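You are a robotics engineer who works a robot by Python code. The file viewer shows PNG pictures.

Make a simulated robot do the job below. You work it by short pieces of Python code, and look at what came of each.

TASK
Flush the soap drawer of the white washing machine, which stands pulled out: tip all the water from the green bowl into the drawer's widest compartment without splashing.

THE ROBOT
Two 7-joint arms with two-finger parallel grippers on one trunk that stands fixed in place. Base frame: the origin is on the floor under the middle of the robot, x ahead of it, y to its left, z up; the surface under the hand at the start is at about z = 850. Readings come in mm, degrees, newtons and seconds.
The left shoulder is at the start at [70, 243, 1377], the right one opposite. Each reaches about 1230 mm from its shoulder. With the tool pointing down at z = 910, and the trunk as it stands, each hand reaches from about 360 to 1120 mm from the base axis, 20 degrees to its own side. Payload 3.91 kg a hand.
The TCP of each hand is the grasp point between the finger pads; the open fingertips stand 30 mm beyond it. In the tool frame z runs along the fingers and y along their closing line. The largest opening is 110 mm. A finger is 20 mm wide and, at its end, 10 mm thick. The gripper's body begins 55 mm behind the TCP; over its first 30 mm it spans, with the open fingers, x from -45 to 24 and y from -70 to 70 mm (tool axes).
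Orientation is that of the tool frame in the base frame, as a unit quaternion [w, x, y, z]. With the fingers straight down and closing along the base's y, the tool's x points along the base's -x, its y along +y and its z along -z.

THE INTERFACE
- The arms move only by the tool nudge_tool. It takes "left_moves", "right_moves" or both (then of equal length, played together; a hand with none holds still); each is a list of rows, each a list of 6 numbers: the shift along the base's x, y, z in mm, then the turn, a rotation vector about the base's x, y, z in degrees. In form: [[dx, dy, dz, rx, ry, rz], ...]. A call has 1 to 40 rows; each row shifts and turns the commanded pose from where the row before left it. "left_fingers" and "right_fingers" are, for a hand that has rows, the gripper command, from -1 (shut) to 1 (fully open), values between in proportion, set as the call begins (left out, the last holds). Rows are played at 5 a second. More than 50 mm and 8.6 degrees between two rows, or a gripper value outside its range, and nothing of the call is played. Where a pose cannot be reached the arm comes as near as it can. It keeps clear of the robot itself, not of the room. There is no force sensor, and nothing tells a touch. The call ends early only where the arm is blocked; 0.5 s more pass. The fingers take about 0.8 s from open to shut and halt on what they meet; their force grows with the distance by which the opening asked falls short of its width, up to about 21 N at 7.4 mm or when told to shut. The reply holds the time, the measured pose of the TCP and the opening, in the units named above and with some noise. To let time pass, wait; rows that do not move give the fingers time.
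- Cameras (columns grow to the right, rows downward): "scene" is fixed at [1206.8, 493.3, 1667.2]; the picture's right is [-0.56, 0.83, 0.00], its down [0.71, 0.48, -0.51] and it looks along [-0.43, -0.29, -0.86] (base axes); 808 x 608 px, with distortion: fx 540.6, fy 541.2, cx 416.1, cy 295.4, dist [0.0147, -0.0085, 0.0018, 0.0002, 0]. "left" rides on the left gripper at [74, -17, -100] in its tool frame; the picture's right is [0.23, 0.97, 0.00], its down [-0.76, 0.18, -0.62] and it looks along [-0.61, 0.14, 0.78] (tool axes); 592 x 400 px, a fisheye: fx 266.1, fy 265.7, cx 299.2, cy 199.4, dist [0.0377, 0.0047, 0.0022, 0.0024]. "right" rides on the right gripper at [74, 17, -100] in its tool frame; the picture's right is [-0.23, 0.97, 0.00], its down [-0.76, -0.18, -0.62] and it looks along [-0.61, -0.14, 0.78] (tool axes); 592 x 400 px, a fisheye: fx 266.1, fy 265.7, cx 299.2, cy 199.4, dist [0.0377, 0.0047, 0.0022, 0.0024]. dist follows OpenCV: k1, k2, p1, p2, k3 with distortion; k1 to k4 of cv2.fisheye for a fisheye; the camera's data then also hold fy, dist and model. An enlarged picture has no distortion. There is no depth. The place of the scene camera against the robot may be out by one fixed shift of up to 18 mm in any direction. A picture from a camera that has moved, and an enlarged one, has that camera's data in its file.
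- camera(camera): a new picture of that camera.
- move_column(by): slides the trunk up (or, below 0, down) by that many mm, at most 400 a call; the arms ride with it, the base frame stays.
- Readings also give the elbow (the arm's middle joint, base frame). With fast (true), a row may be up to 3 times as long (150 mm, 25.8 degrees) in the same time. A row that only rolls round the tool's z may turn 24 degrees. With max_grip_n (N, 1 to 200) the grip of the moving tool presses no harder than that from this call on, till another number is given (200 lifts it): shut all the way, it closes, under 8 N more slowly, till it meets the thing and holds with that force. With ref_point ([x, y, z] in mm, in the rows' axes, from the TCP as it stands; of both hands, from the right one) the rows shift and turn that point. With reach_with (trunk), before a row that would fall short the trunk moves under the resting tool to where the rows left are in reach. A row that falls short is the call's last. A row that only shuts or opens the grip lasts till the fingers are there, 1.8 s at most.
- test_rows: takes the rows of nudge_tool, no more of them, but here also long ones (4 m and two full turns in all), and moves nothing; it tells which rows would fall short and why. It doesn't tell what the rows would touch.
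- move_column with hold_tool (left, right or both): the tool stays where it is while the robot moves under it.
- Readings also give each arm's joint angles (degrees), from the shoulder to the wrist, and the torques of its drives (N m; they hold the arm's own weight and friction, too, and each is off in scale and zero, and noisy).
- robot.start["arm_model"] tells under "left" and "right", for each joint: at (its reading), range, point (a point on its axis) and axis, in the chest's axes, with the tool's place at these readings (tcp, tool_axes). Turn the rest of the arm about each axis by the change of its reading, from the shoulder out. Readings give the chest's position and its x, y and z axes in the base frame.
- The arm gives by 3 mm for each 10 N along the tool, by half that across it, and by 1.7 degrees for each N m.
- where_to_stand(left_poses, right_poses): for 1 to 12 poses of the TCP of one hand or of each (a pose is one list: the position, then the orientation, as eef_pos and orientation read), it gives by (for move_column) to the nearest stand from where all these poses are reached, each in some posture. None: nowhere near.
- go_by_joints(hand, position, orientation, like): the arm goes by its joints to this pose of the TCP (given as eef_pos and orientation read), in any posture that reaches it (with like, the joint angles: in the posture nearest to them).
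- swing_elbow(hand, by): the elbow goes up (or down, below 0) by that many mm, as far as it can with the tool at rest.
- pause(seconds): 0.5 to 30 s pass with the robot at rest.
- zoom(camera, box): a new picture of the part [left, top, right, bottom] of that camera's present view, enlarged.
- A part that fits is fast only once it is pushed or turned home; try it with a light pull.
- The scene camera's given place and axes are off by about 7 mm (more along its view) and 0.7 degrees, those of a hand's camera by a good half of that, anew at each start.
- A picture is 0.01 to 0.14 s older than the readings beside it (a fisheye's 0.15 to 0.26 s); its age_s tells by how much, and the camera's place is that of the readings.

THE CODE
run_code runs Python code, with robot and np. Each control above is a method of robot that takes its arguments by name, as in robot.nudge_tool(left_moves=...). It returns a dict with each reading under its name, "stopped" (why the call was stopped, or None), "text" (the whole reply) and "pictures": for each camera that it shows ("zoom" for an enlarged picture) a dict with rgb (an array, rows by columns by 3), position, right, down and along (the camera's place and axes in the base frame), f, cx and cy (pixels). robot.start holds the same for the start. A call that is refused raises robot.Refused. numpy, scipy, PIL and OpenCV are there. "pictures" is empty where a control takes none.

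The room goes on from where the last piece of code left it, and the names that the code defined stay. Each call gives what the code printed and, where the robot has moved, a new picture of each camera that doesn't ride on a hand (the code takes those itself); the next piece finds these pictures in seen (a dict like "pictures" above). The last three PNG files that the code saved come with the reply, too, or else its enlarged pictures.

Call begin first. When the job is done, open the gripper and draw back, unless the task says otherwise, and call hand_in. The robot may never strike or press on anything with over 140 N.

Request:
begin()

```text
The code runs in /workdir/runs/start0.
time_s: 0.0
left_eef_pos: [644.2, 430.2, 1158.2]
left_orientation: [-0.001, 0.0, 1.0, 0.0]
left_gripper_width: 109.8
left_joint angles: [37.1, 62.1, -27.7, 119.4, 75.6, -111.0, 41.8]
left_joint torques: [32.96, 24.19, 19.45, 2.26, -0.04, -0.18, 0.04]
left_elbow: [256.9, 710.9, 1185.3]
right_eef_pos: [902.9, -87.5, 1146.5]
right_orientation: [0.0, 0.0, 1.0, 0.0]
right_gripper_width: 109.8
right_joint angles: [60.6, 18.1, -44.7, 82.1, 53.2, -115.9, 43.5]
right_joint torques: [49.59, 0.13, 11.2, 9.48, 0.52, 0.0, 1.17]
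right_elbow: [537.8, -385.1, 1146.2]
trunk travel left (down, up): [-822.0, 118.0]
chest position: [13.1, 4.1, 1377.2]
chest axes: [[1.0, 0.0, -0.0096], [0.0, 1.0, -0.0028], [0.0096, 0.0028, 1.0]]
at 0 s; pictures: scene
```

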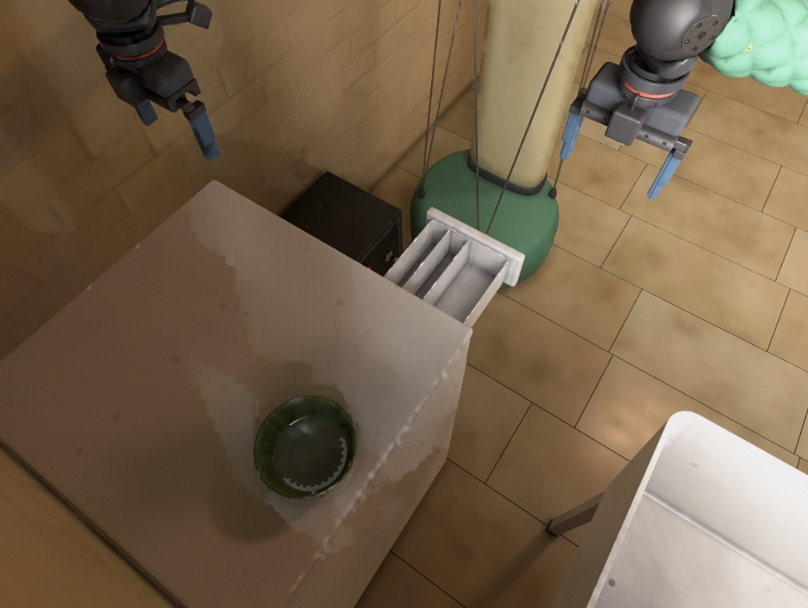

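```python
from PIL import Image
import json
print({k:(v if k not in('pictures','text') else '...') for k,v in robot.start.items()})
def save(p,name):
    Image.fromarray(np.asarray(p['rgb']).astype(np.uint8)).save(name)
L=robot.camera(camera='left'); R=robot.camera(camera='right')
print(L['pictures'].keys())
pl=L['pictures']['left']; pr=R['pictures']['right']
print({k:v for k,v in pl.items() if k!='rgb'})
save(pl,'l.png'); save(pr,'r.png')
z=robot.zoom(camera='scene',box=[220,170,560,520])
save(z['pictures']['zoom'],'z.png')
print({k:v for k,v in z['pictures']['zoom'].items() if k!='rgb'}, z['pictures']['zoom']['rgb'].shape)
```

```text
{'stopped': None, 'text': '...', 'time_s': 0.0, 'left_eef_pos': [644.2, 430.2, 1158.2], 'left_orientation': [-0.001, 0.0, 1.0, 0.0], 'left_gripper_width': 109.8, 'left_joint angles': [37.1, 62.1, -27.7, 119.4, 75.6, -111.0, 41.8], 'left_joint torques': [32.96, 24.19, 19.45, 2.26, -0.04, -0.18, 0.04], 'left_elbow': [256.9, 710.9, 1185.3], 'right_eef_pos': [902.9, -87.5, 1146.5], 'right_orientation': [0.0, 0.0, 1.0, 0.0], 'right_gripper_width': 109.8, 'right_joint angles': [60.6, 18.1, -44.7, 82.1, 53.2, -115.9, 43.5], 'right_joint torques': [49.59, 0.13, 11.2, 9.48, 0.52, 0.0, 1.17], 'right_elbow': [537.8, -385.1, 1146.2], 'trunk travel left (down, up)': [-822.0, 118.0], 'chest position': [13.1, 4.1, 1377.2], 'chest axes': [[1.0, 0.0, -0.0096], [0.0, 1.0, -0.0028], [0.0096, 0.0028, 1.0]], 'pictures': '...', 'arm_model': {'left': {'at': [37.08, 62.1, -27.66, 119.37, 75.65, -111.05, 41.77], 'range': [[-66.0, 170.0], [-23.0, 147.0], [-147.0, 147.0], [2.0, 144.0], [-164.0, 164.0], [-115.0, 115.0], [-172.0, 172.0]], 'point': [[56.8, 152.0, 1.7], [56.8, 238.6, 2.0], [103.1, 382.1, -57.7], [246.6, 709.0, -189.1], [383.3, 634.0, -138.3], [617.4,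 422.3, -13.3], [618.4, 422.6, -68.3]], 'axis': [[0.0, -1.0, -0.0028], [0.792, -0.0017, 0.6105], [-0.2856, -0.8848, 0.3681], [0.1103, -0.4119, -0.9045], [-0.6896, 0.6237, -0.3681], [-0.6661, -0.7457, -0.0157], [-0.0177, -0.0053, 0.9998]], 'slides': [False, False, False, False, False, False, False], 'tcp': [620.8, 423.3, -203.3], 'tool_axes': [[-0.9998, 0.0003, -0.0177], [0.0002, 1.0, 0.0053], [0.0177, 0.0053, -0.9998]]}, 'right': {'at': [60.62, 18.11, -44.66, 82.1, 53.21, -115.92, 43.53], 'range': [[-66.0, 170.0], [-23.0, 147.0], [-147.0, 147.0], [2.0, 144.0], [-164.0, 164.0], [-115.0, 115.0], [-172.0, 172.0]], 'point': [[56.8, -159.8, 0.9], [56.8, -246.4, 0.6], [191.9, -296.6, -73.9], [526.9, -389.1, -228.4], [657.7, -305.2, -175.8], [876.2, -95.5, -22.5], [877.2, -95.3, -77.5]], 'axis': [[0.0, -1.0, -0.0028], [-0.4822, 0.0025, -0.8761], [0.8327, -0.3096, -0.4592], [0.1452, -0.6781, 0.7205], [0.6438, 0.6177, 0.4517], [0.6886, -0.7251, 0.01], [0.0187, 0.0039, -0.9998]], 'slides': [False, False, False, False, False, False, False], 'tcp': [879.8, -94.8, -212.4], 'tool_axes': [[-0.9998, 0.0001, -0.0187], [0.0, 1.0, 0.0039], [0.0187, 0.0039, -0.9998]]}}}
dict_keys(['left'])
{'position': array([ 569.2,  414.1, 1258. ]), 'right': array([-0.2287,  0.9735, -0.    ]), 'down': array([0.7624, 0.1791, 0.6219]), 'along': array([ 0.6054,  0.1422, -0.7831]), 'f': 266.1, 'cx': 299.2, 'cy': 199.4, 'fy': 265.7, 'dist': array([0.0377, 0.0047, 0.0022, 0.0024]), 'model': 'fisheye', 'age_s': 0.2}
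{'position': array([1206.8,  493.3, 1667.2]), 'right': array([-0.5592,  0.829 ,  0.    ]), 'down': array([ 0.7115,  0.4799, -0.5133]), 'along': array([-0.4255, -0.2871, -0.8582]), 'f': 944.6, 'cx': 449.4, 'cy': 218.9, 'age_s': 0.024} (609, 808, 3)
at 0 s; pictures: l.png, r.png, z.png
```

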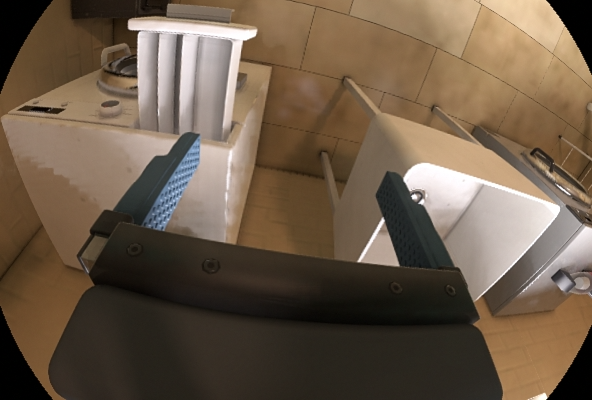

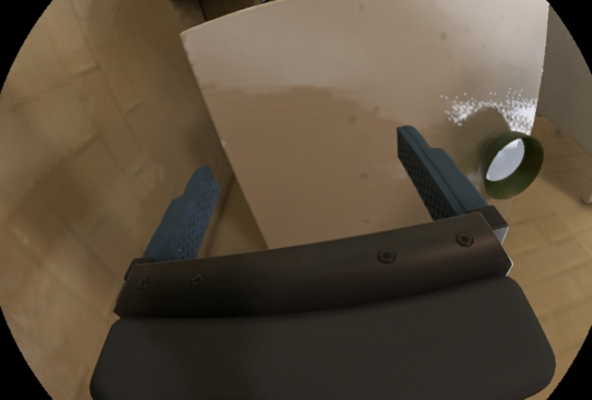

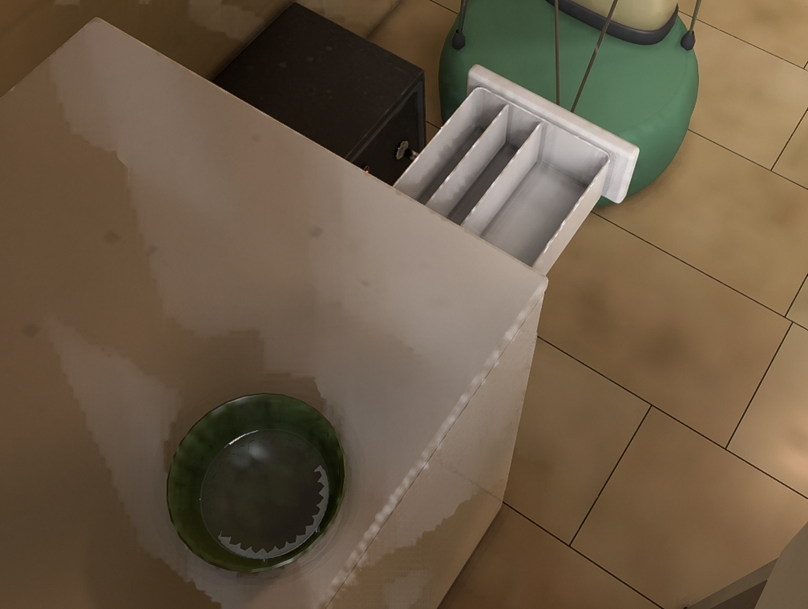

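```python
import cv2
from scipy.spatial.transform import Rotation as Rot
def ray(p,u,v):
    fy=p.get('fy',p['f'])
    K=np.array([[p['f'],0,p['cx']],[0,fy,p['cy']],[0,0,1.]])
    pt=np.array([[[u,v]]],float)
    if 'dist' in p and p.get('model')=='fisheye':
        x,y=cv2.fisheye.undistortPoints(pt,K,np.array(p['dist'],float).reshape(4,1))[0,0]
    elif 'dist' in p:
        x,y=cv2.undistortPoints(pt,K,np.array(p['dist'],float))[0,0]
    else:
        x,y=(u-p['cx'])/p['f'],(v-p['cy'])/fy
    d=x*np.array(p['right'])+y*np.array(p['down'])+np.array(p['along'])
    return np.array(p['position'],float),d/np.linalg.norm(d)
def onz(p,u,v,z):
    o,d=ray(p,u,v); return o+d*(z-o[2])/d[2]
def proj(p,P):
    P=np.atleast_2d(np.array(P,float))-np.array(p['position'])
    c=np.stack([P@np.array(p['right']),P@np.array(p['down']),P@np.array(p['along'])],1)
    fy=p.get('fy',p['f'])
    K=np.array([[p['f'],0,p['cx']],[0,fy,p['cy']],[0,0,1.]])
    if p.get('model')=='fisheye':
        r=np.hypot(c[:,0],c[:,1]); th=np.arctan2(r,c[:,2]); k=p['dist']
        thd=th*(1+k[0]*th**2+k[1]*th**4+k[2]*th**6+k[3]*th**8)
        s=thd/np.maximum(r,1e-9)
        return np.stack([p['f']*c[:,0]*s+p['cx'],fy*c[:,1]*s+p['cy']],1)
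    d=np.array(p['dist'],float) if 'dist' in p else np.zeros(5)
    return cv2.projectPoints(c,np.zeros(3),np.zeros(3),K,d)[0][:,0]
def tri(obs):
    A=np.zeros((3,3));b=np.zeros(3);rs=[]
    for p,u,v in obs:
        o,d=ray(p,u,v);M=np.eye(3)-np.outer(d,d);A+=M;b+=M@o;rs.append((o,M))
    P=np.linalg.solve(A,b)
    return P,[round(float(np.linalg.norm(M@(P-o))),1) for o,M in rs]
np.set_printoptions(precision=1,suppress=True)
sc0=robot.start['pictures']['scene']; z0=z['pictures']['zoom']
print({k:v for k,v in sc0.items() if k!='rgb'})
for n,uv in dict(cornerFR=(213,181),cornerFL=(471,329),bowl=(305,447)).items(): print(n,onz(sc0,*uv,850),onz(sc0,*uv,900))
print(tri([(sc0,213,181),(pl,3,118),(pr,181,33)]))
print(tri([(sc0,471,329),(pl,230,146)]))
print(tri([(sc0,305,447),(pr,514,164)]))
print(tri([(z0,640,148),(pl,257,29)]),tri([(z0,474,65),(pl,128,22)]))
z1=robot.zoom(camera='left',box=[100,0,300,170])['pictures']['zoom']; save(z1,'z1.png')
z2=robot.zoom(camera='scene',box=[370,195,540,335])['pictures']['zoom']; save(z2,'z2.png')
z3=robot.zoom(camera='scene',box=[230,385,390,505])['pictures']['zoom']; save(z3,'z3.png')
```

```text
{'position': array([1206.8,  493.3, 1667.2]), 'right': array([-0.6,  0.8,  0. ]), 'down': array([ 0.7,  0.5, -0.5]), 'along': array([-0.4, -0.3, -0.9]), 'f': 540.6, 'cx': 416.1, 'cy': 295.4, 'fy': 541.2, 'dist': array([ 0., -0.,  0.,  0.,  0.]), 'model': 'radial', 'age_s': 0.024}
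cornerFR [ 807.7 -269.2  850. ] [ 832.1 -222.6  900. ]
cornerFL [804.5 334.3 850. ] [829.1 344.  900. ]
bowl [1115.2  229.7  850. ] [1120.8  245.8  900. ]
(array([ 807.2, -247.3,  851.1]), [16.3, 8.7, 11.4])
(array([801.3, 337.9, 842.8]), [4.9, 4.9])
(array([1110.8,  256.2,  907.4]), [13.4, 13.4])
(array([599.6, 344.6, 825.7]), [11.1, 11.1]) (array([606.2, 127.1, 824.5]), [7.3, 7.3])
at 0 s; pictures: z1.png, z2.png, z3.png
```

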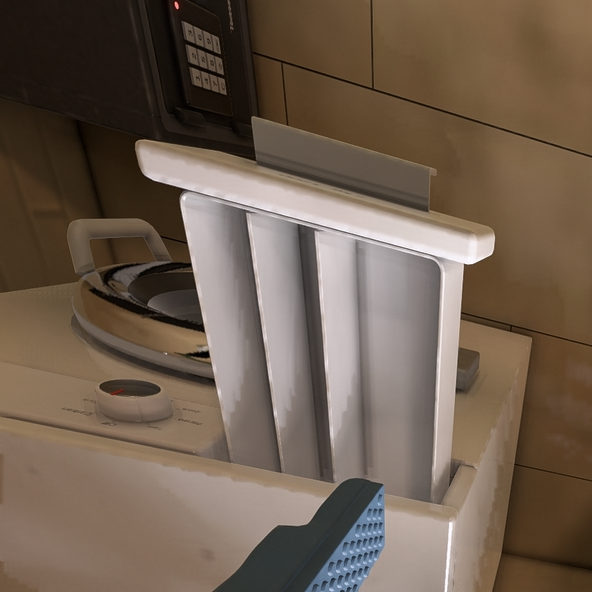

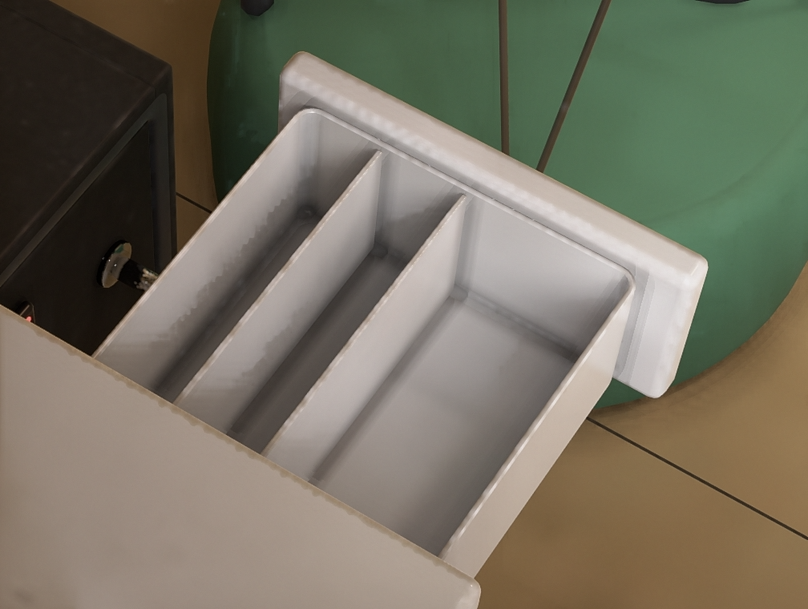

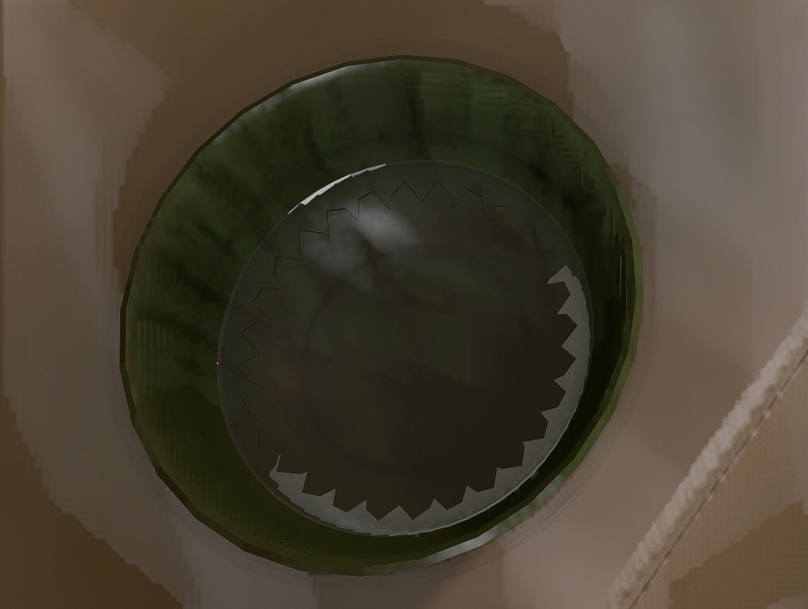

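```python
def q2R(q): return Rot.from_quat([q[1],q[2],q[3],q[0]])
def R2q(R):
    q=R.as_quat(); return [float(q[3]),float(q[0]),float(q[1]),float(q[2])]
DOWN=q2R([0,0,1,0])
last=dict(robot.start)
cmd={h:[np.array(last[h+'_eef_pos'],float),q2R(last[h+'_orientation'])] for h in('left','right')}
def rv(x,y,z): return Rot.from_rotvec(np.radians([x,y,z]))
def rows_to(p0,R0,p1,R1,step=30,ang=6,ease=False,n=None):
    d=np.array(p1,float)-p0; w=np.degrees((R1*R0.inv()).as_rotvec())
    if n is None: n=int(max(1,np.ceil(max(np.linalg.norm(d)/step,np.linalg.norm(w)/ang)*(1.57 if ease else 1))))
    s=np.linspace(0,1,n+1)
    if ease: s=(1-np.cos(np.pi*s))/2
    return [[float(x) for x in np.r_[d,w]*k] for k in np.diff(s)]
def show(r,h):
    print(h,'t',r.get('time_s'),'pos',r[h+'_eef_pos'],'q',r[h+'_orientation'],'w',r[h+'_gripper_width'],'stopped',r['stopped'])
    print('   j',r[h+'_joint angles'],'tq',r[h+'_joint torques'],'elbow',r[h+'_elbow'],'chest',r.get('chest position'))
    print('   err',np.array(r[h+'_eef_pos'])-cmd[h][0],np.degrees((q2R(r[h+'_orientation'])*cmd[h][1].inv()).as_rotvec()))
def play(h,rows,verbose=True,**kw):
    global last
    for i in range(0,len(rows),40):
        ch=rows[i:i+40]
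        r=robot.nudge_tool(**{h+'_moves':ch},**kw); last=r
        for x in ch:
            cmd[h][0]=cmd[h][0]+np.array(x[:3]); cmd[h][1]=rv(*x[3:])*cmd[h][1]
        if r['stopped']:
            print('STOPPED',r['text']); break
    if verbose: show(r,h)
    return r
def go(h,p,R=None,step=30,ang=6,ease=False,n=None,**kw):
    if R is None: R=cmd[h][1]
    return play(h,rows_to(cmd[h][0],cmd[h][1],p,R,step,ang,ease,n),**kw)
def cam(h,name=None):
    p=robot.camera(camera=h)['pictures'][h]
    if name: save(p,name)
    return p
def zoom(h,box,name=None):
    p=robot.zoom(camera=h,box=[int(b) for b in box])['pictures']['zoom']
    if name: save(p,name)
    return p
r=go('left',[720,270,1050],DOWN)
print(r['text'])
robot.pause(seconds=0.5)
a1=cam('left','a1.png')
b=proj(a1,[[600,120,820],[600,350,820],[820,120,820],[820,350,820]]); print(b)
a1z=zoom('left',[b[:,0].min()-10,max(0,b[:,1].min()-10),b[:,0].max()+10,b[:,1].max()+10],'a1z.png')
```

```text
left t 2.5 pos [718.5, 268.9, 1051.9] q [-0.001, 0.0, 1.0, -0.001] w 109.8 stopped None
   j [50.2, 48.8, -53.2, 111.5, 67.7, -102.7, 51.7] tq [42.81, 12.1, 18.83, 3.59, -0.16, -0.19, -0.03] elbow [378.2, 628.0, 1150.9] chest [14.4, 2.9, 1375.2]
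   err [-1.5 -1.1  1.9] [-0.1  0.1 -0. ]
time_s: 2.5
left_eef_pos: [718.5, 268.9, 1051.9]
left_orientation: [-0.001, 0.0, 1.0, -0.001]
left_gripper_width: 109.8
left_joint angles: [50.2, 48.8, -53.2, 111.5, 67.7, -102.7, 51.7]
left_joint torques: [42.81, 12.1, 18.83, 3.59, -0.16, -0.19, -0.03]
left_elbow: [378.2, 628.0, 1150.9]
right_eef_pos: [902.9, -87.8, 1146.5]
right_orientation: [-0.001, 0.0, 1.0, -0.001]
right_gripper_width: 109.8
right_joint angles: [60.7, 18.1, -44.7, 82.3, 53.2, -116.2, 43.7]
right_joint torques: [50.16, -0.1, 10.82, 9.01, 0.53, -0.24, 0.99]
right_elbow: [539.9, -385.8, 1146.1]
left joints allow a turn about the tool's z of: [220.0, -120.0]
trunk travel left (down, up): [-822.0, 118.0]
chest position: [14.4, 2.9, 1375.2]
chest axes: [[0.9999, -0.0002, -0.0106], [0.0002, 1.0, -0.0018], [0.0106, 0.0018, 0.9999]]
[[193.9 -35.4]
 [390.8   6. ]
 [180.8 131.5]
 [337.8 161.1]]
at 3 s; pictures: scene, a1.png, a1z.png
```

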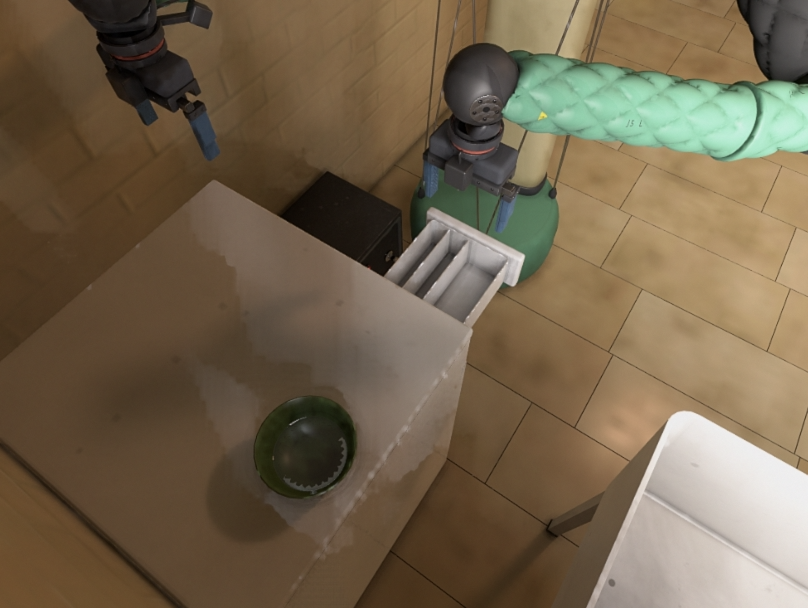

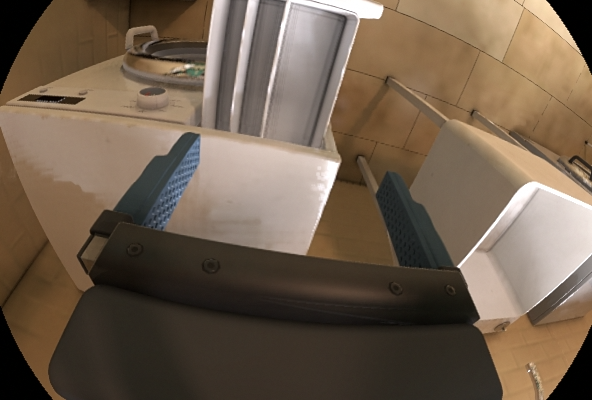

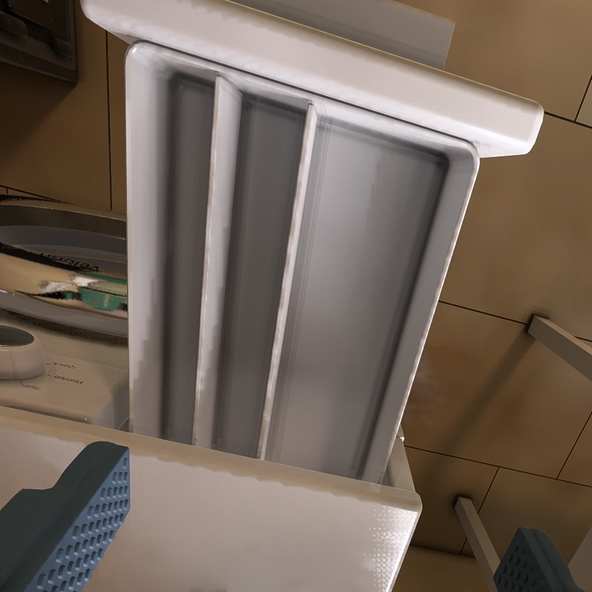

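```python
def zoomP(h,pts,name=None,m=10):
    p=cam(h); b=proj(p,pts); H,W=p['rgb'].shape[:2]
    box=[max(0,b[:,0].min()-m),max(0,b[:,1].min()-m),min(W,b[:,0].max()+m),min(H,b[:,1].max()+m)]
    return zoom(h,box,name)
dr=[[600,120,820],[600,350,820],[820,120,820],[820,350,820]]
r=go('left',[640,130,1020],rv(0,12,0)*DOWN)
robot.pause(seconds=1)
a2z=zoomP('left',dr,'a2z.png')
r=go('left',[680,380,1020],rv(0,12,0)*DOWN)
robot.pause(seconds=1)
a3z=zoomP('left',dr,'a3z.png')
```

```text
left t 4.8 pos [638.6, 127.3, 1021.5] q [-0.104, 0.0, 0.995, -0.001] w 109.8 stopped None
   j [58.4, 41.1, -69.9, 114.4, 78.7, -101.9, 69.4] tq [44.56, 5.28, 20.26, 4.11, 0.23, -0.15, -0.13] elbow [442.1, 575.0, 1159.9] chest [15.2, -0.0, 1376.3]
   err [-1.4 -2.7  1.5] [-0.1 -0.1  0. ]
left t 7.9 pos [676.4, 380.3, 1020.1] q [-0.105, 0.0, 0.995, -0.002] w 109.8 stopped None
   j [56.8, 61.2, -66.1, 108.7, 81.7, -97.6, 44.8] tq [39.04, 13.91, 20.45, 2.16, 0.09, -0.31, -0.02] elbow [322.4, 701.2, 1230.1] chest [13.6, 4.5, 1374.9]
   err [-3.6  0.3  0.1] [-0.2  0.   0. ]
at 9 s; pictures: scene, a2z.png, a3z.png
```

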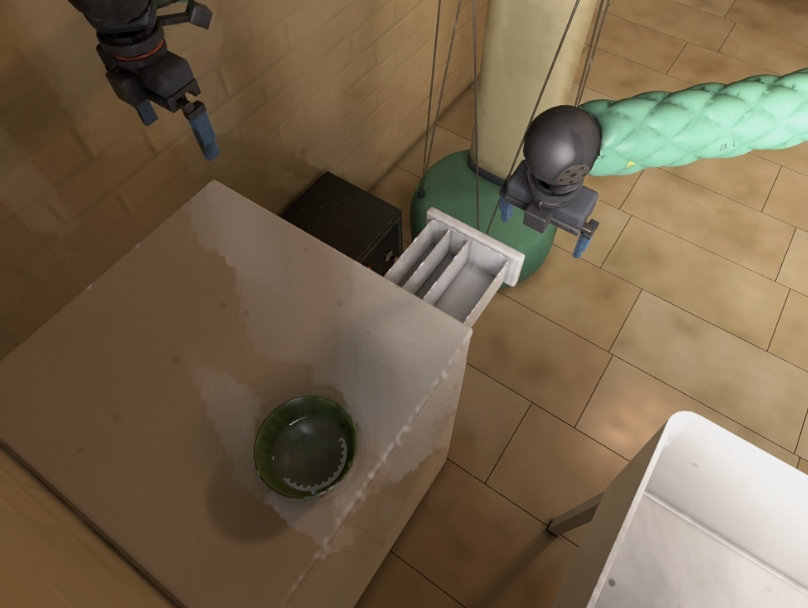

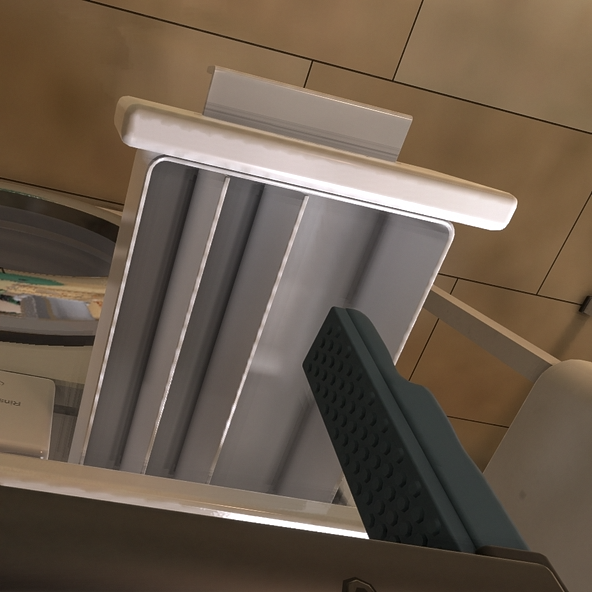

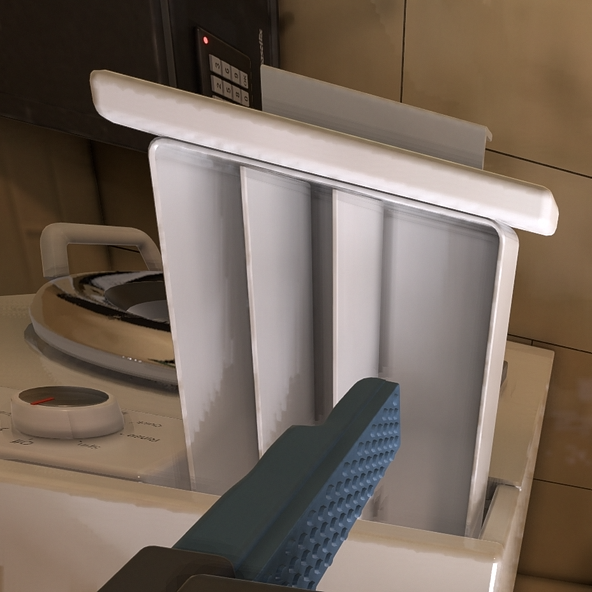

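```python
print('div2 front',tri([(a1z,313,103),(a2z,306,197),(a3z,335,191),(z1,316,231)]))
print('div2 front +scene',tri([(a1z,313,103),(a2z,306,197),(a3z,335,191),(z2,465,195)]))
print('div1 front',tri([(a1z,219,76),(a2z,228,178),(a3z,242,167),(z1,248,212)]))
print('left corner',tri([(a1z,475,147),(a2z,451,227),(a3z,511,231),(z1,444,262)]))
print('panel L',tri([(a1z,541,107),(a2z,514,198),(a3z,551,193)]))
print('machine corner',tri([(a1z,419,502),(a3z,500,550),(z1,452,512)]))
zz=812
for nm,p,pts in [('a1',a1z,[(313,103),(262,458),(475,152),(384,484)]),('a2',a2z,[(306,197),(210,483),(451,230),(398,358)]),('a3',a3z,[(335,191),(335,400),(511,235),(470,535)]),('sc',z2,[(465,195),(264,453),(632,283),(442,556)])]:
    print(nm,[onz(p,*uv,zz) for uv in pts])
r=go('left',[960,300,1040],rv(0,-15,0)*DOWN)
robot.pause(seconds=1)
bw=[[1030,160,910],[1030,340,910],[1200,160,910],[1200,340,910],[1030,250,850]]
b1=cam('left','b1.png')
b1z=zoomP('left',bw,'b1z.png')
```

```text
div2 front (array([625.1, 234. , 809.7]), [1.3, 1.4, 1.4, 0.8])
div2 front +scene (array([624.7, 231.6, 817.3]), [3.8, 2.0, 4.6, 7.3])
div1 front (array([625.1, 189.9, 810. ]), [0.4, 1.7, 1.4, 0.6])
left corner (array([623.1, 320.2, 804.2]), [2.5, 0.9, 2.3, 1.3])
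panel L (array([601.3, 341.1, 813.6]), [0.3, 1.3, 1.2])
machine corner (array([802.9, 344.9, 839.5]), [1.6, 0.9, 0.9])
a1 [array([624.6, 235.2, 812. ]), array([810.6, 236.9, 812. ]), array([624.1, 317.4, 812. ]), array([810.6, 324.5, 812. ])]
a2 [array([623.5, 232.6, 812. ]), array([810.9, 235.4, 812. ]), array([623.1, 316.8, 812. ]), array([700.7, 320.6, 812. ])]
a3 [array([626.3, 234.1, 812. ]), array([735.3, 234.3, 812. ]), array([625.9, 323.5, 812. ]), array([810.7, 322.3, 812. ])]
sc [array([619.3, 222.3, 812. ]), array([782.4, 221.9, 812. ]), array([619.4, 308.1, 812. ]), array([782.4, 309.7, 812. ])]
left t 11.5 pos [957.5, 299.1, 1041.5] q [0.131, 0.001, 0.991, 0.0] w 109.8 stopped None
   j [65.8, 40.3, -66.6, 81.3, 61.4, -81.6, 36.9] tq [54.64, 5.92, 20.81, 3.95, -0.25, 0.08, -0.02] elbow [474.4, 566.4, 1211.2] chest [15.9, 1.9, 1376.4]
   err [-2.5 -0.9  1.5] [ 0.  -0.1 -0.1]
at 12 s; pictures: scene, b1.png, b1z.png
```

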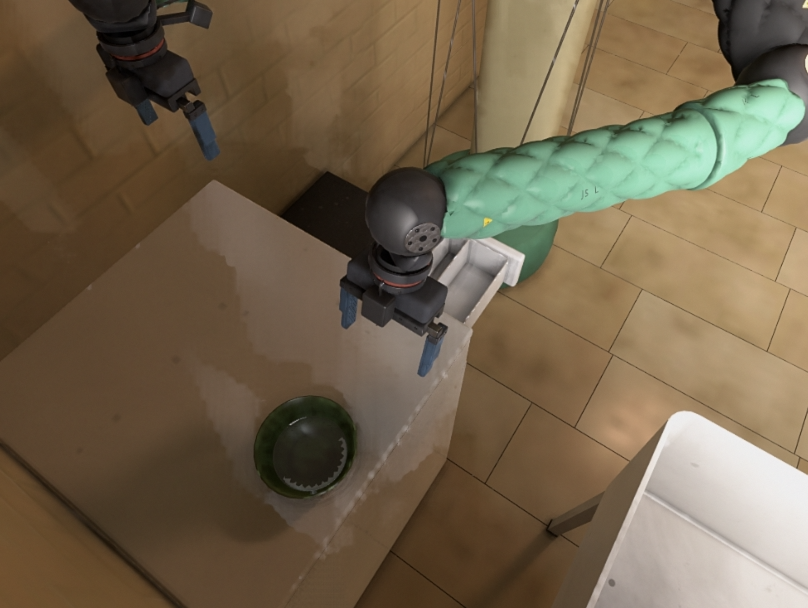

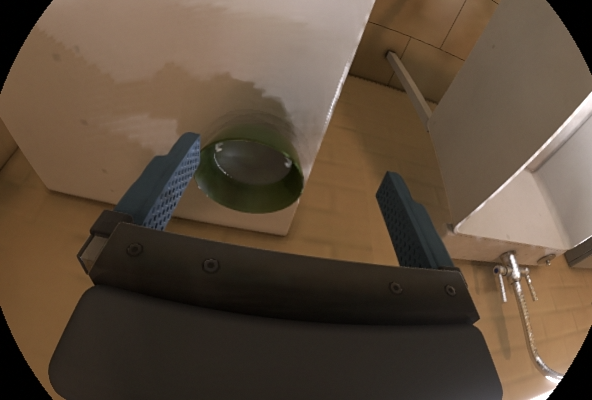

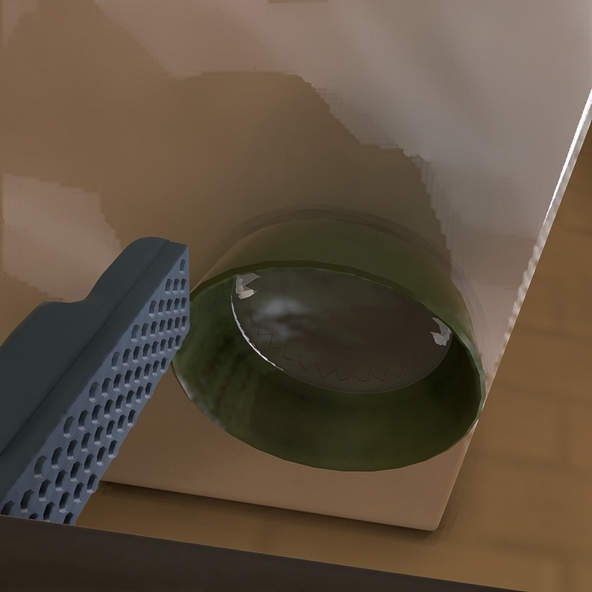

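```python
r=go('left',[1120,270,1040],rv(0,-20,0)*DOWN)
robot.pause(seconds=1)
b2=cam('left','b2.png')
b2z=zoomP('left',bw,'b2z.png')
r=go('left',[930,265,1000],rv(0,-35,0)*DOWN)
r=go('left',[930,265,925],rv(0,-35,0)*DOWN,step=20)
robot.pause(seconds=1)
b3z=zoomP('left',bw,'b3z.png')
```

```text
left t 14.1 pos [1115.8, 269.8, 1040.0] q [0.17, -0.002, 0.985, 0.002] w 109.8 stopped None
   j [72.3, 23.2, -66.2, 48.9, 59.0, -72.6, 23.4] tq [65.9, 0.16, 15.92, 4.15, -0.23, 0.22, -0.08] elbow [558.8, 423.3, 1237.0] chest [18.5, 0.4, 1376.7]
   err [-4.2 -0.2 -0. ] [0.2 0.4 0.3]
left t 17.5 pos [927.7, 266.8, 1001.4] q [0.299, -0.001, 0.954, 0.003] w 109.8 stopped None
   j [59.3, 44.2, -68.5, 93.7, 41.5, -66.6, 50.9] tq [49.6, 8.48, 21.11, 4.37, -0.42, 0.09, -0.13] elbow [428.4, 596.3, 1177.7] chest [15.1, 3.7, 1376.8]
   err [-2.3  1.8  1.4] [0.3 0.2 0.2]
left t 18.6 pos [927.7, 264.0, 924.6] q [0.298, -0.001, 0.955, 0.003] w 109.8 stopped None
   j [55.3, 42.3, -69.8, 89.6, 37.6, -61.5, 51.9] tq [49.62, 9.78, 21.27, 5.41, -0.4, 0.23, -0.05] elbow [426.8, 582.7, 1146.6] chest [13.1, 2.9, 1377.2]
   err [-2.3 -1.  -0.4] [0.3 0.3 0.2]
at 20 s; pictures: scene, b2.png, b2z.png, b3z.png
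```

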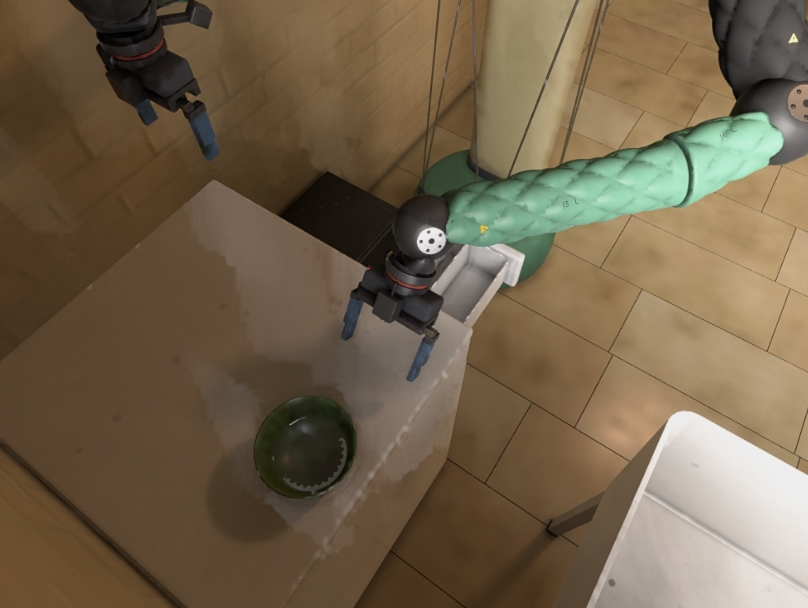

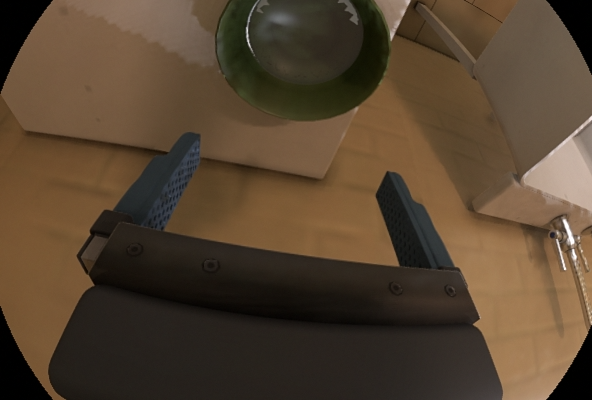

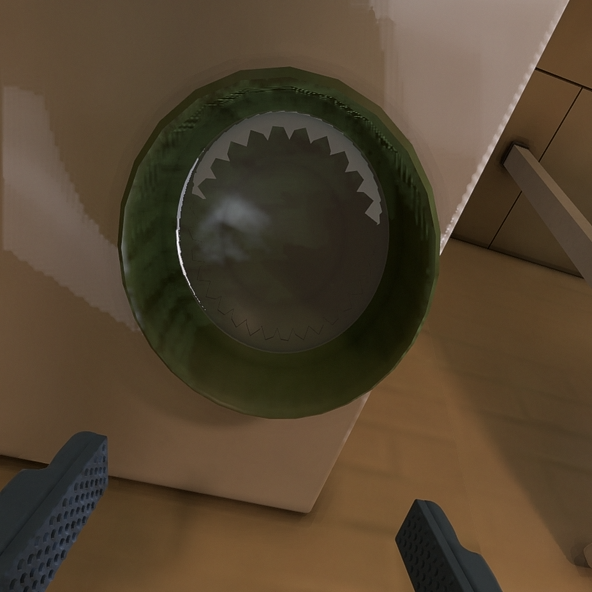

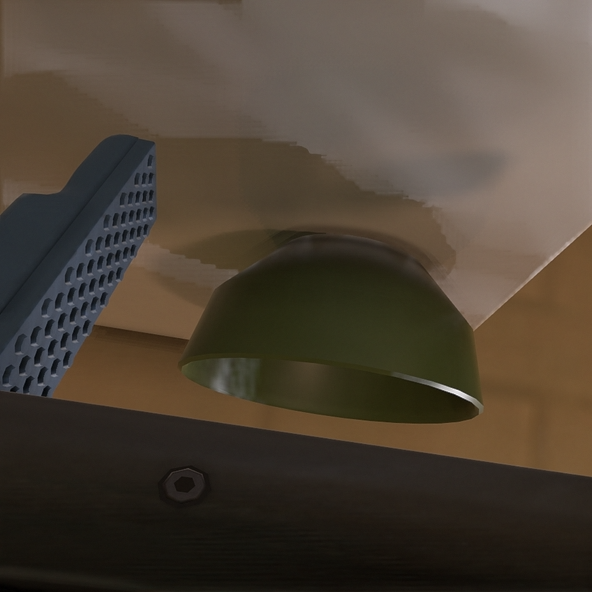

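```python
from scipy.optimize import least_squares
def circ(c,r,n=360):
    a=np.linspace(0,2*np.pi,n,endpoint=False)
    return np.c_[c[0]+r*np.cos(a),c[1]+r*np.sin(a),np.full(n,c[2])]
def fitcirc(obs,x0):
    def f(x):
        res=[]
        for p,pts in obs:
            for u,v in pts:
                o,d=ray(p,u,v); P=o+d*(x[2]-o[2])/d[2]
                rad=P[:2]-x[:2]; n=np.linalg.norm(rad); e=n-x[3]
                t=np.array([-rad[1],rad[0],0])/n; nn=np.cross(t,d); nn/=np.linalg.norm(nn)
                res.append(e*abs(nn[:2]@rad/n))
        return np.array(res)
    s=least_squares(f,x0); return s.x,s.fun
rim_obs=[(b2z,[(119,245),(140,153),(198,93),(288,67),(375,105),(425,175),(440,260),(410,347),(345,403),(277,418),(200,395),(140,327)]),
 (b1z,[(172,357),(200,292),(275,262),(350,267),(420,295),(470,345),(485,400),(450,450),(365,471),(290,460),(215,420)]),
 (b3z,[(180,367),(230,355),(320,361),(400,373),(460,391),(485,409),(440,421),(400,422),(300,412),(220,394)])]
x,f=fitcirc(rim_obs,[1115,255,910,75]); print(x,f)
rim=x
w_obs=[(b2z,[(177,235),(200,155),(280,111),(350,135),(388,220),(365,305),(280,352),(205,312)]),(b1z,[(231,295),(250,342),(283,370),(360,393),(420,380),(450,345)])]
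x,f=fitcirc(w_obs,[1115,255,880,60]); print('water',x,f)
# silhouette
def sil(p,u,v,c):
    o,d=ray(p,u,v); t=((c[:2]-o[:2])@d[:2])/(d[:2]@d[:2]); P=o+t*d
    return np.linalg.norm(P[:2]-c[:2]),P[2]
for uv in [(180,367),(215,291),(260,262),(485,409),(472,328),(432,278)]: print(uv,np.round(sil(b3z,*uv,rim),1))
print([onz(b3z,*uv,850) for uv in [(310,234),(350,236),(400,252)]])
im=np.ascontiguousarray(b3z['rgb']).astype(np.uint8).copy()
im=cv2.convertScaleAbs(im,alpha=1.8)
Image.fromarray(im[200:450,150:520]).resize((1110,750),Image.LANCZOS).save('t.png')
x,f=fitcirc([(z3,[(121,340),(160,198),(260,98),(405,55),(520,88),(610,175),(641,290),(600,440),(490,545),(370,575),(240,548),(150,455)])],rim);print(x)
```

```text
[1111.6  261.8  918.3   68.2] [ 0.  -0.  -0.6  0.1 -0.4 -0.7 -0.4 -0.8 -1.1 -0.2  0.8  0.2  0.2 -0.7
  0.6  0.8  0.8 -0.6 -0.3  0.1 -0.   0.2 -0.2 -0.7 -0.2  0.1  1.1  1.3
  2.2 -0.3  0.6  1.7  2. ]
water [1111.4  260.8  880.6   51. ] [-0.3 -0.5 -0.6  0.6  0.1 -0.7  0.2 -0.2  1.1  0.1 -0.2 -0.   0.1  0.3]
(180, 367) [ 67.4 919. ]
(215, 291) [ 60.4 882.1]
(260, 262) [ 43.6 862.8]
(485, 409) [ 70.5 917.4]
(472, 328) [ 60.9 879.7]
(432, 278) [ 39.2 855.7]
[array([1093.1,  239.2,  850. ]), array([1086.4,  257.1,  850. ]), array([1093.8,  281.7,  850. ])]
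[1206.8  493.3 1667.2    0. ]
at 20 s; pictures: t.png
```

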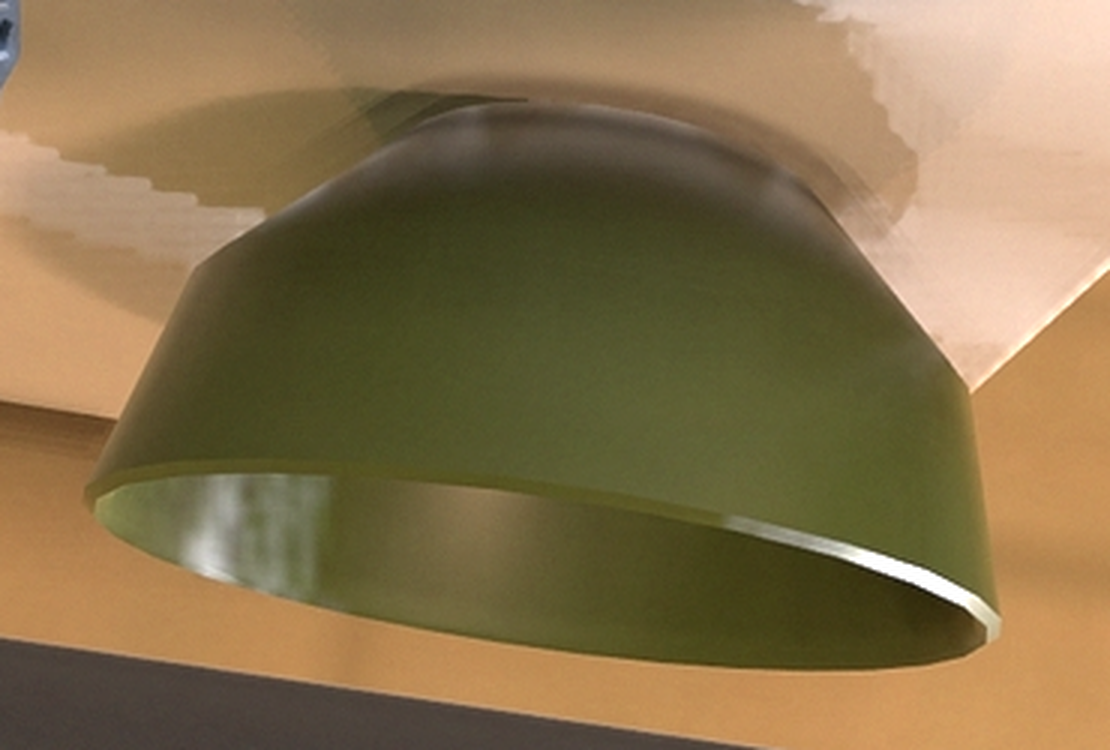

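```python
print('bottom',tri([(a1z,445,155),(z2,577,358)]), [onz(z2,460,293,k) for k in (760,750,740,730)], onz(z2,465,195,810))
fl=np.radians(12)
R_BT=Rot.from_matrix(np.array([[0,1,0],[np.cos(fl),0,np.sin(fl)],[np.sin(fl),0,-np.cos(fl)]]).T)
p_BT=np.array([-66.8,0,0.])
LIP=np.array([67.5,0,0.])
def RB(psi,th): return rv(0,0,psi)*rv(0,th,0)
def tool_c(c,psi,th=0): 
    R=RB(psi,th); return np.array(c,float)+R.apply(p_BT),R*R_BT
def tool_l(l,psi,th):
    R=RB(psi,th); return np.array(l,float)+R.apply(p_BT-LIP),R*R_BT
def rows_path(h,poses):
    p,R=cmd[h]; out=[]
    for p1,R1 in poses:
        out+=rows_to(p,R,p1,R1,n=1); p,R=np.array(p1,float),R1
    return out
C0=rim[:3].copy()
prof=[(68.5,0),(66,-12),(63,-25),(60.5,-37),(53,-45),(45,-54),(38,-62),(30,-70),(15,-70),(0,-70)]
BP=np.vstack([circ([0,0,zz],r,72) for r,zz in prof])
boxes={'machine':([800,-255,0],[1400,348,850]),'panel':([598,125,720],[622,345,822]),'div2':([622,232,740],[800,236,810]),'div1':([622,188,740],[800,192,810]),'wl':([622,320,740],[800,324,810]),'wr':([622,144,740],[800,148,810])}
def clear(l,psi,th):
    P=np.array(l)+RB(psi,th).apply(BP-LIP); o={}
    for k,(a,b) in boxes.items():
        o[k]=round(float(np.linalg.norm(np.maximum(0,np.maximum(np.array(a)-P,P-np.array(b))),axis=1).min()))
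    return o
for th,zl in [(0,900),(20,880),(30,862),(40,850),(45,845),(50,842),(60,835),(70,830),(80,826),(90,825),(105,825)]:
    print(th,zl,clear([682,272,zl],135,th))
for psi0 in (45,60,75):
    pg,Rg=tool_c(C0,psi0)
    poses=[(np.array([930,265,1020]),cmd['left'][1]),(pg+[0,0,90],Rg),(pg,Rg),(pg+[0,0,50],Rg),tool_c([900,250,968],100),tool_l([682,272,950],135,0),tool_l([682,272,900],135,10)]+[tool_l([682,272,zl],135,th) for th,zl in [(20,880),(40,850),(60,835),(80,826),(105,825),(115,825)]]
    t=robot.test_rows(left_moves=rows_path('left',poses)); print(psi0,pg,t['text'])
```

```text
bottom (array([630.7, 303.5, 762.3]), [8.3, 8.3]) [array([633.5, 233.2, 760. ]), array([627.2, 230.3, 750. ]), array([620.9, 227.5, 740. ]), array([614.5, 224.6, 730. ])] [617.9 221.6 810. ]
0 900 {'machine': 16, 'panel': 63, 'div2': 20, 'div1': 20, 'wl': 62, 'wr': 47}
20 880 {'machine': 20, 'panel': 63, 'div2': 17, 'div1': 24, 'wl': 61, 'wr': 47}
30 862 {'machine': 19, 'panel': 58, 'div2': 11, 'div1': 18, 'wl': 56, 'wr': 44}
40 850 {'machine': 21, 'panel': 52, 'div2': 12, 'div1': 18, 'wl': 52, 'wr': 45}
45 845 {'machine': 23, 'panel': 49, 'div2': 13, 'div1': 19, 'wl': 49, 'wr': 47}
50 842 {'machine': 26, 'panel': 47, 'div2': 14, 'div1': 22, 'wl': 47, 'wr': 51}
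60 835 {'machine': 31, 'panel': 43, 'div2': 14, 'div1': 29, 'wl': 42, 'wr': 57}
70 830 {'machine': 38, 'panel': 39, 'div2': 15, 'div1': 35, 'wl': 38, 'wr': 65}
80 826 {'machine': 47, 'panel': 36, 'div2': 17, 'div1': 39, 'wl': 35, 'wr': 72}
90 825 {'machine': 56, 'panel': 34, 'div2': 23, 'div1': 44, 'wl': 33, 'wr': 78}
105 825 {'machine': 66, 'panel': 31, 'div2': 26, 'div1': 53, 'wl': 32, 'wr': 88}
45 [1064.4  214.6  918.3] every row is in reach
60 [1078.2  203.9  918.3] every row is in reach
75 [1094.3  197.3  918.3] left hand would fall short: row 3 (row 3: the arm is stretched; short by 23.0 mm and 0.0 degrees; another posture of the arm reaches the last pose; with reach_with the robot looks for a place from which the rows are in reach)
at 20 s; pictures: scene
```

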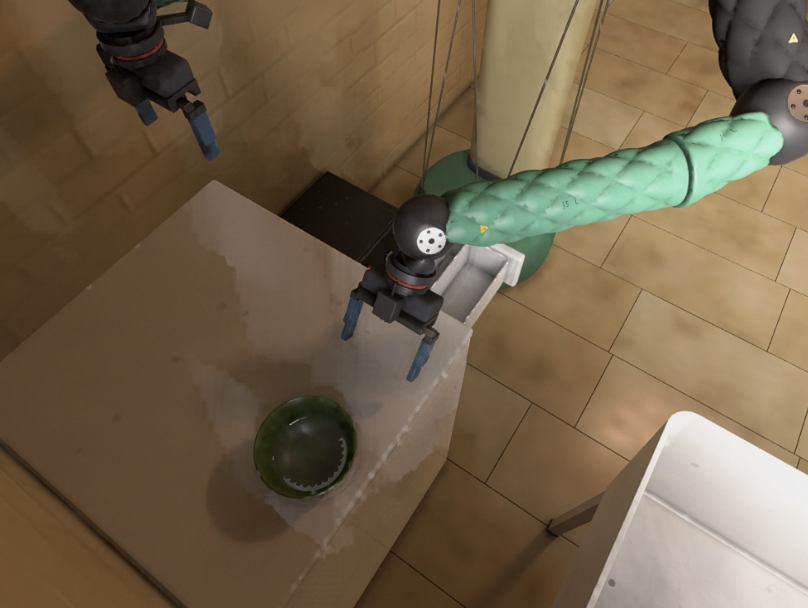

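```python
print([onz(sc0,*uv,0) for uv in [(395,167),(440,118),(470,88)]])
print('safe',[onz(sc0,*uv,400) for uv in [(329,171),(401,210)]])
print('sink',[onz(sc0,*uv,850) for uv in [(680,412),(590,600),(805,478)]])
print(tri([(sc0,675,415),(pl,415,165)]))
s=robot.camera(camera='scene')['pictures']['scene']
pr2=cam('right','r.png')
```

```text
[array([ -89.5, -487.9,    0. ]), array([-444.9, -492.2,    0. ]), array([-693.2, -485.7,    0. ])]
safe [array([ 352.4, -415.8,  400. ]), array([ 355.3, -136.1,  400. ])]
sink [array([746.7, 677.7, 850. ]), array([1059.1,  668.7,  850. ]), array([740.7, 862.4, 850. ])]
(array([754.4, 676.1, 851.5]), [3.7, 3.7])
at 20 s; pictures: r.png
```

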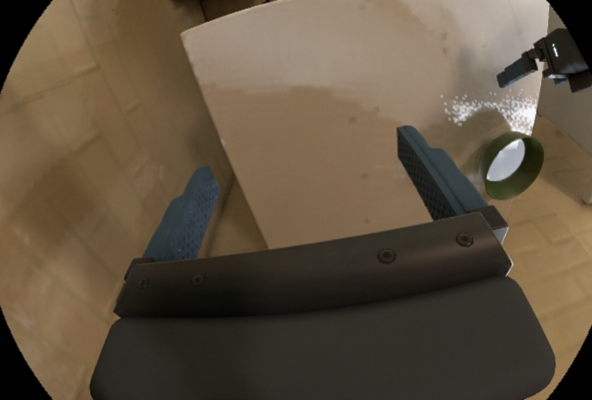

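```python
go('left',[900,255,1030],verbose=False)
p,R=tool_l([682,272,930],135,0); r=go('left',p,R,left_fingers=-0.25)
for th,zl in [(20,882),(45,848),(70,832),(90,827),(105,827)]:
    p,R=tool_l([682,272,zl],135,th); r=go('left',p,R,step=15,ang=3)
    if th in(45,90):
        robot.pause(seconds=0.5); pp=cam('left'); im=np.ascontiguousarray(pp['rgb']).astype(np.uint8).copy()
        P=np.array([682,272,zl])+RB(135,th).apply(circ([0,0,0],68,72)-LIP)
        for u,v in proj(pp,P): cv2.circle(im,(int(u),int(v)),1,(0,255,0),-1)
        Image.fromarray(im).save(f'dry{th}.png')
```

```text
left t 24.1 pos [774.8, 176.1, 930.7] q [-0.039, -0.382, 0.918, 0.099] w 41.9 stopped None
   j [54.1, 34.3, -65.9, 93.5, 61.9, -105.0, 97.4] tq [50.01, 4.44, 19.44, 6.03, -0.04, -0.39, -0.11] elbow [453.6, 516.8, 1114.6] chest [14.1, 1.5, 1376.4]
   err [-2.2 -0.9  0.7] [ 0.3 -0.   0.2]
left t 26.0 pos [767.4, 181.2, 929.3] q [0.024, -0.383, 0.921, -0.062] w 41.9 stopped None
   j [47.7, 40.3, -60.1, 101.7, 58.3, -87.5, 96.5] tq [45.76, 8.88, 19.64, 6.05, -0.03, -0.18, -0.12] elbow [402.0, 567.2, 1097.5] chest [14.4, 1.8, 1375.1]
   err [-3.8 -1.6  1.4] [0.1 0.4 0.1]
left t 28.2 pos [746.4, 203.3, 944.8] q [0.111, -0.367, 0.885, -0.262] w 41.9 stopped None
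   j [37.0, 49.4, -52.7, 111.4, 54.3, -61.4, 95.4] tq [36.47, 15.94, 19.68, 7.31, 0.02, 0.43, -0.07] elbow [312.8, 634.0, 1090.0] chest [13.1, 3.7, 1376.8]
   err [-2.7 -1.6  1.8] [ 0.1 -0.2  0.1]
left t 30.8 pos [710.5, 239.3, 961.2] q [0.186, -0.337, 0.808, -0.446] w 41.9 stopped None
   j [22.9, 57.5, -44.7, 116.5, 53.8, -30.8, 91.6] tq [29.78, 22.4, 17.95, 7.72, -0.03, 0.73, -0.16] elbow [218.2, 683.0, 1101.1] chest [11.7, 4.1, 1376.8]
   err [-4.  -0.2  3. ] [0.1 0.1 0.3]
left t 33.5 pos [679.1, 269.3, 961.8] q [0.238, -0.299, 0.721, -0.579] w 41.9 stopped None
   j [18.8, 64.4, -49.7, 115.9, 63.9, 0.5, 80.8] tq [25.31, 27.17, 18.2, 7.07, -0.07, 0.62, -0.1] elbow [173.5, 718.7, 1139.6] chest [11.6, 4.4, 1376.8]
   err [-2.9 -2.7  0.5] [ 0.3  0.5 -0.1]
left t 36.3 pos [653.9, 296.2, 958.4] q [-0.275, 0.266, -0.638, 0.668] w 41.9 stopped None
   j [23.2, 68.1, -62.0, 112.9, 56.9, 26.0, 87.3] tq [24.0, 27.63, 16.84, 6.69, -0.2, 0.83, -0.03] elbow [178.1, 732.0, 1172.0] chest [11.5, 4.6, 1376.8]
   err [-3.5 -0.4  1.7] [ 0.2  0.5 -0. ]
at 36 s; pictures: scene, dry45.png, dry90.png
```

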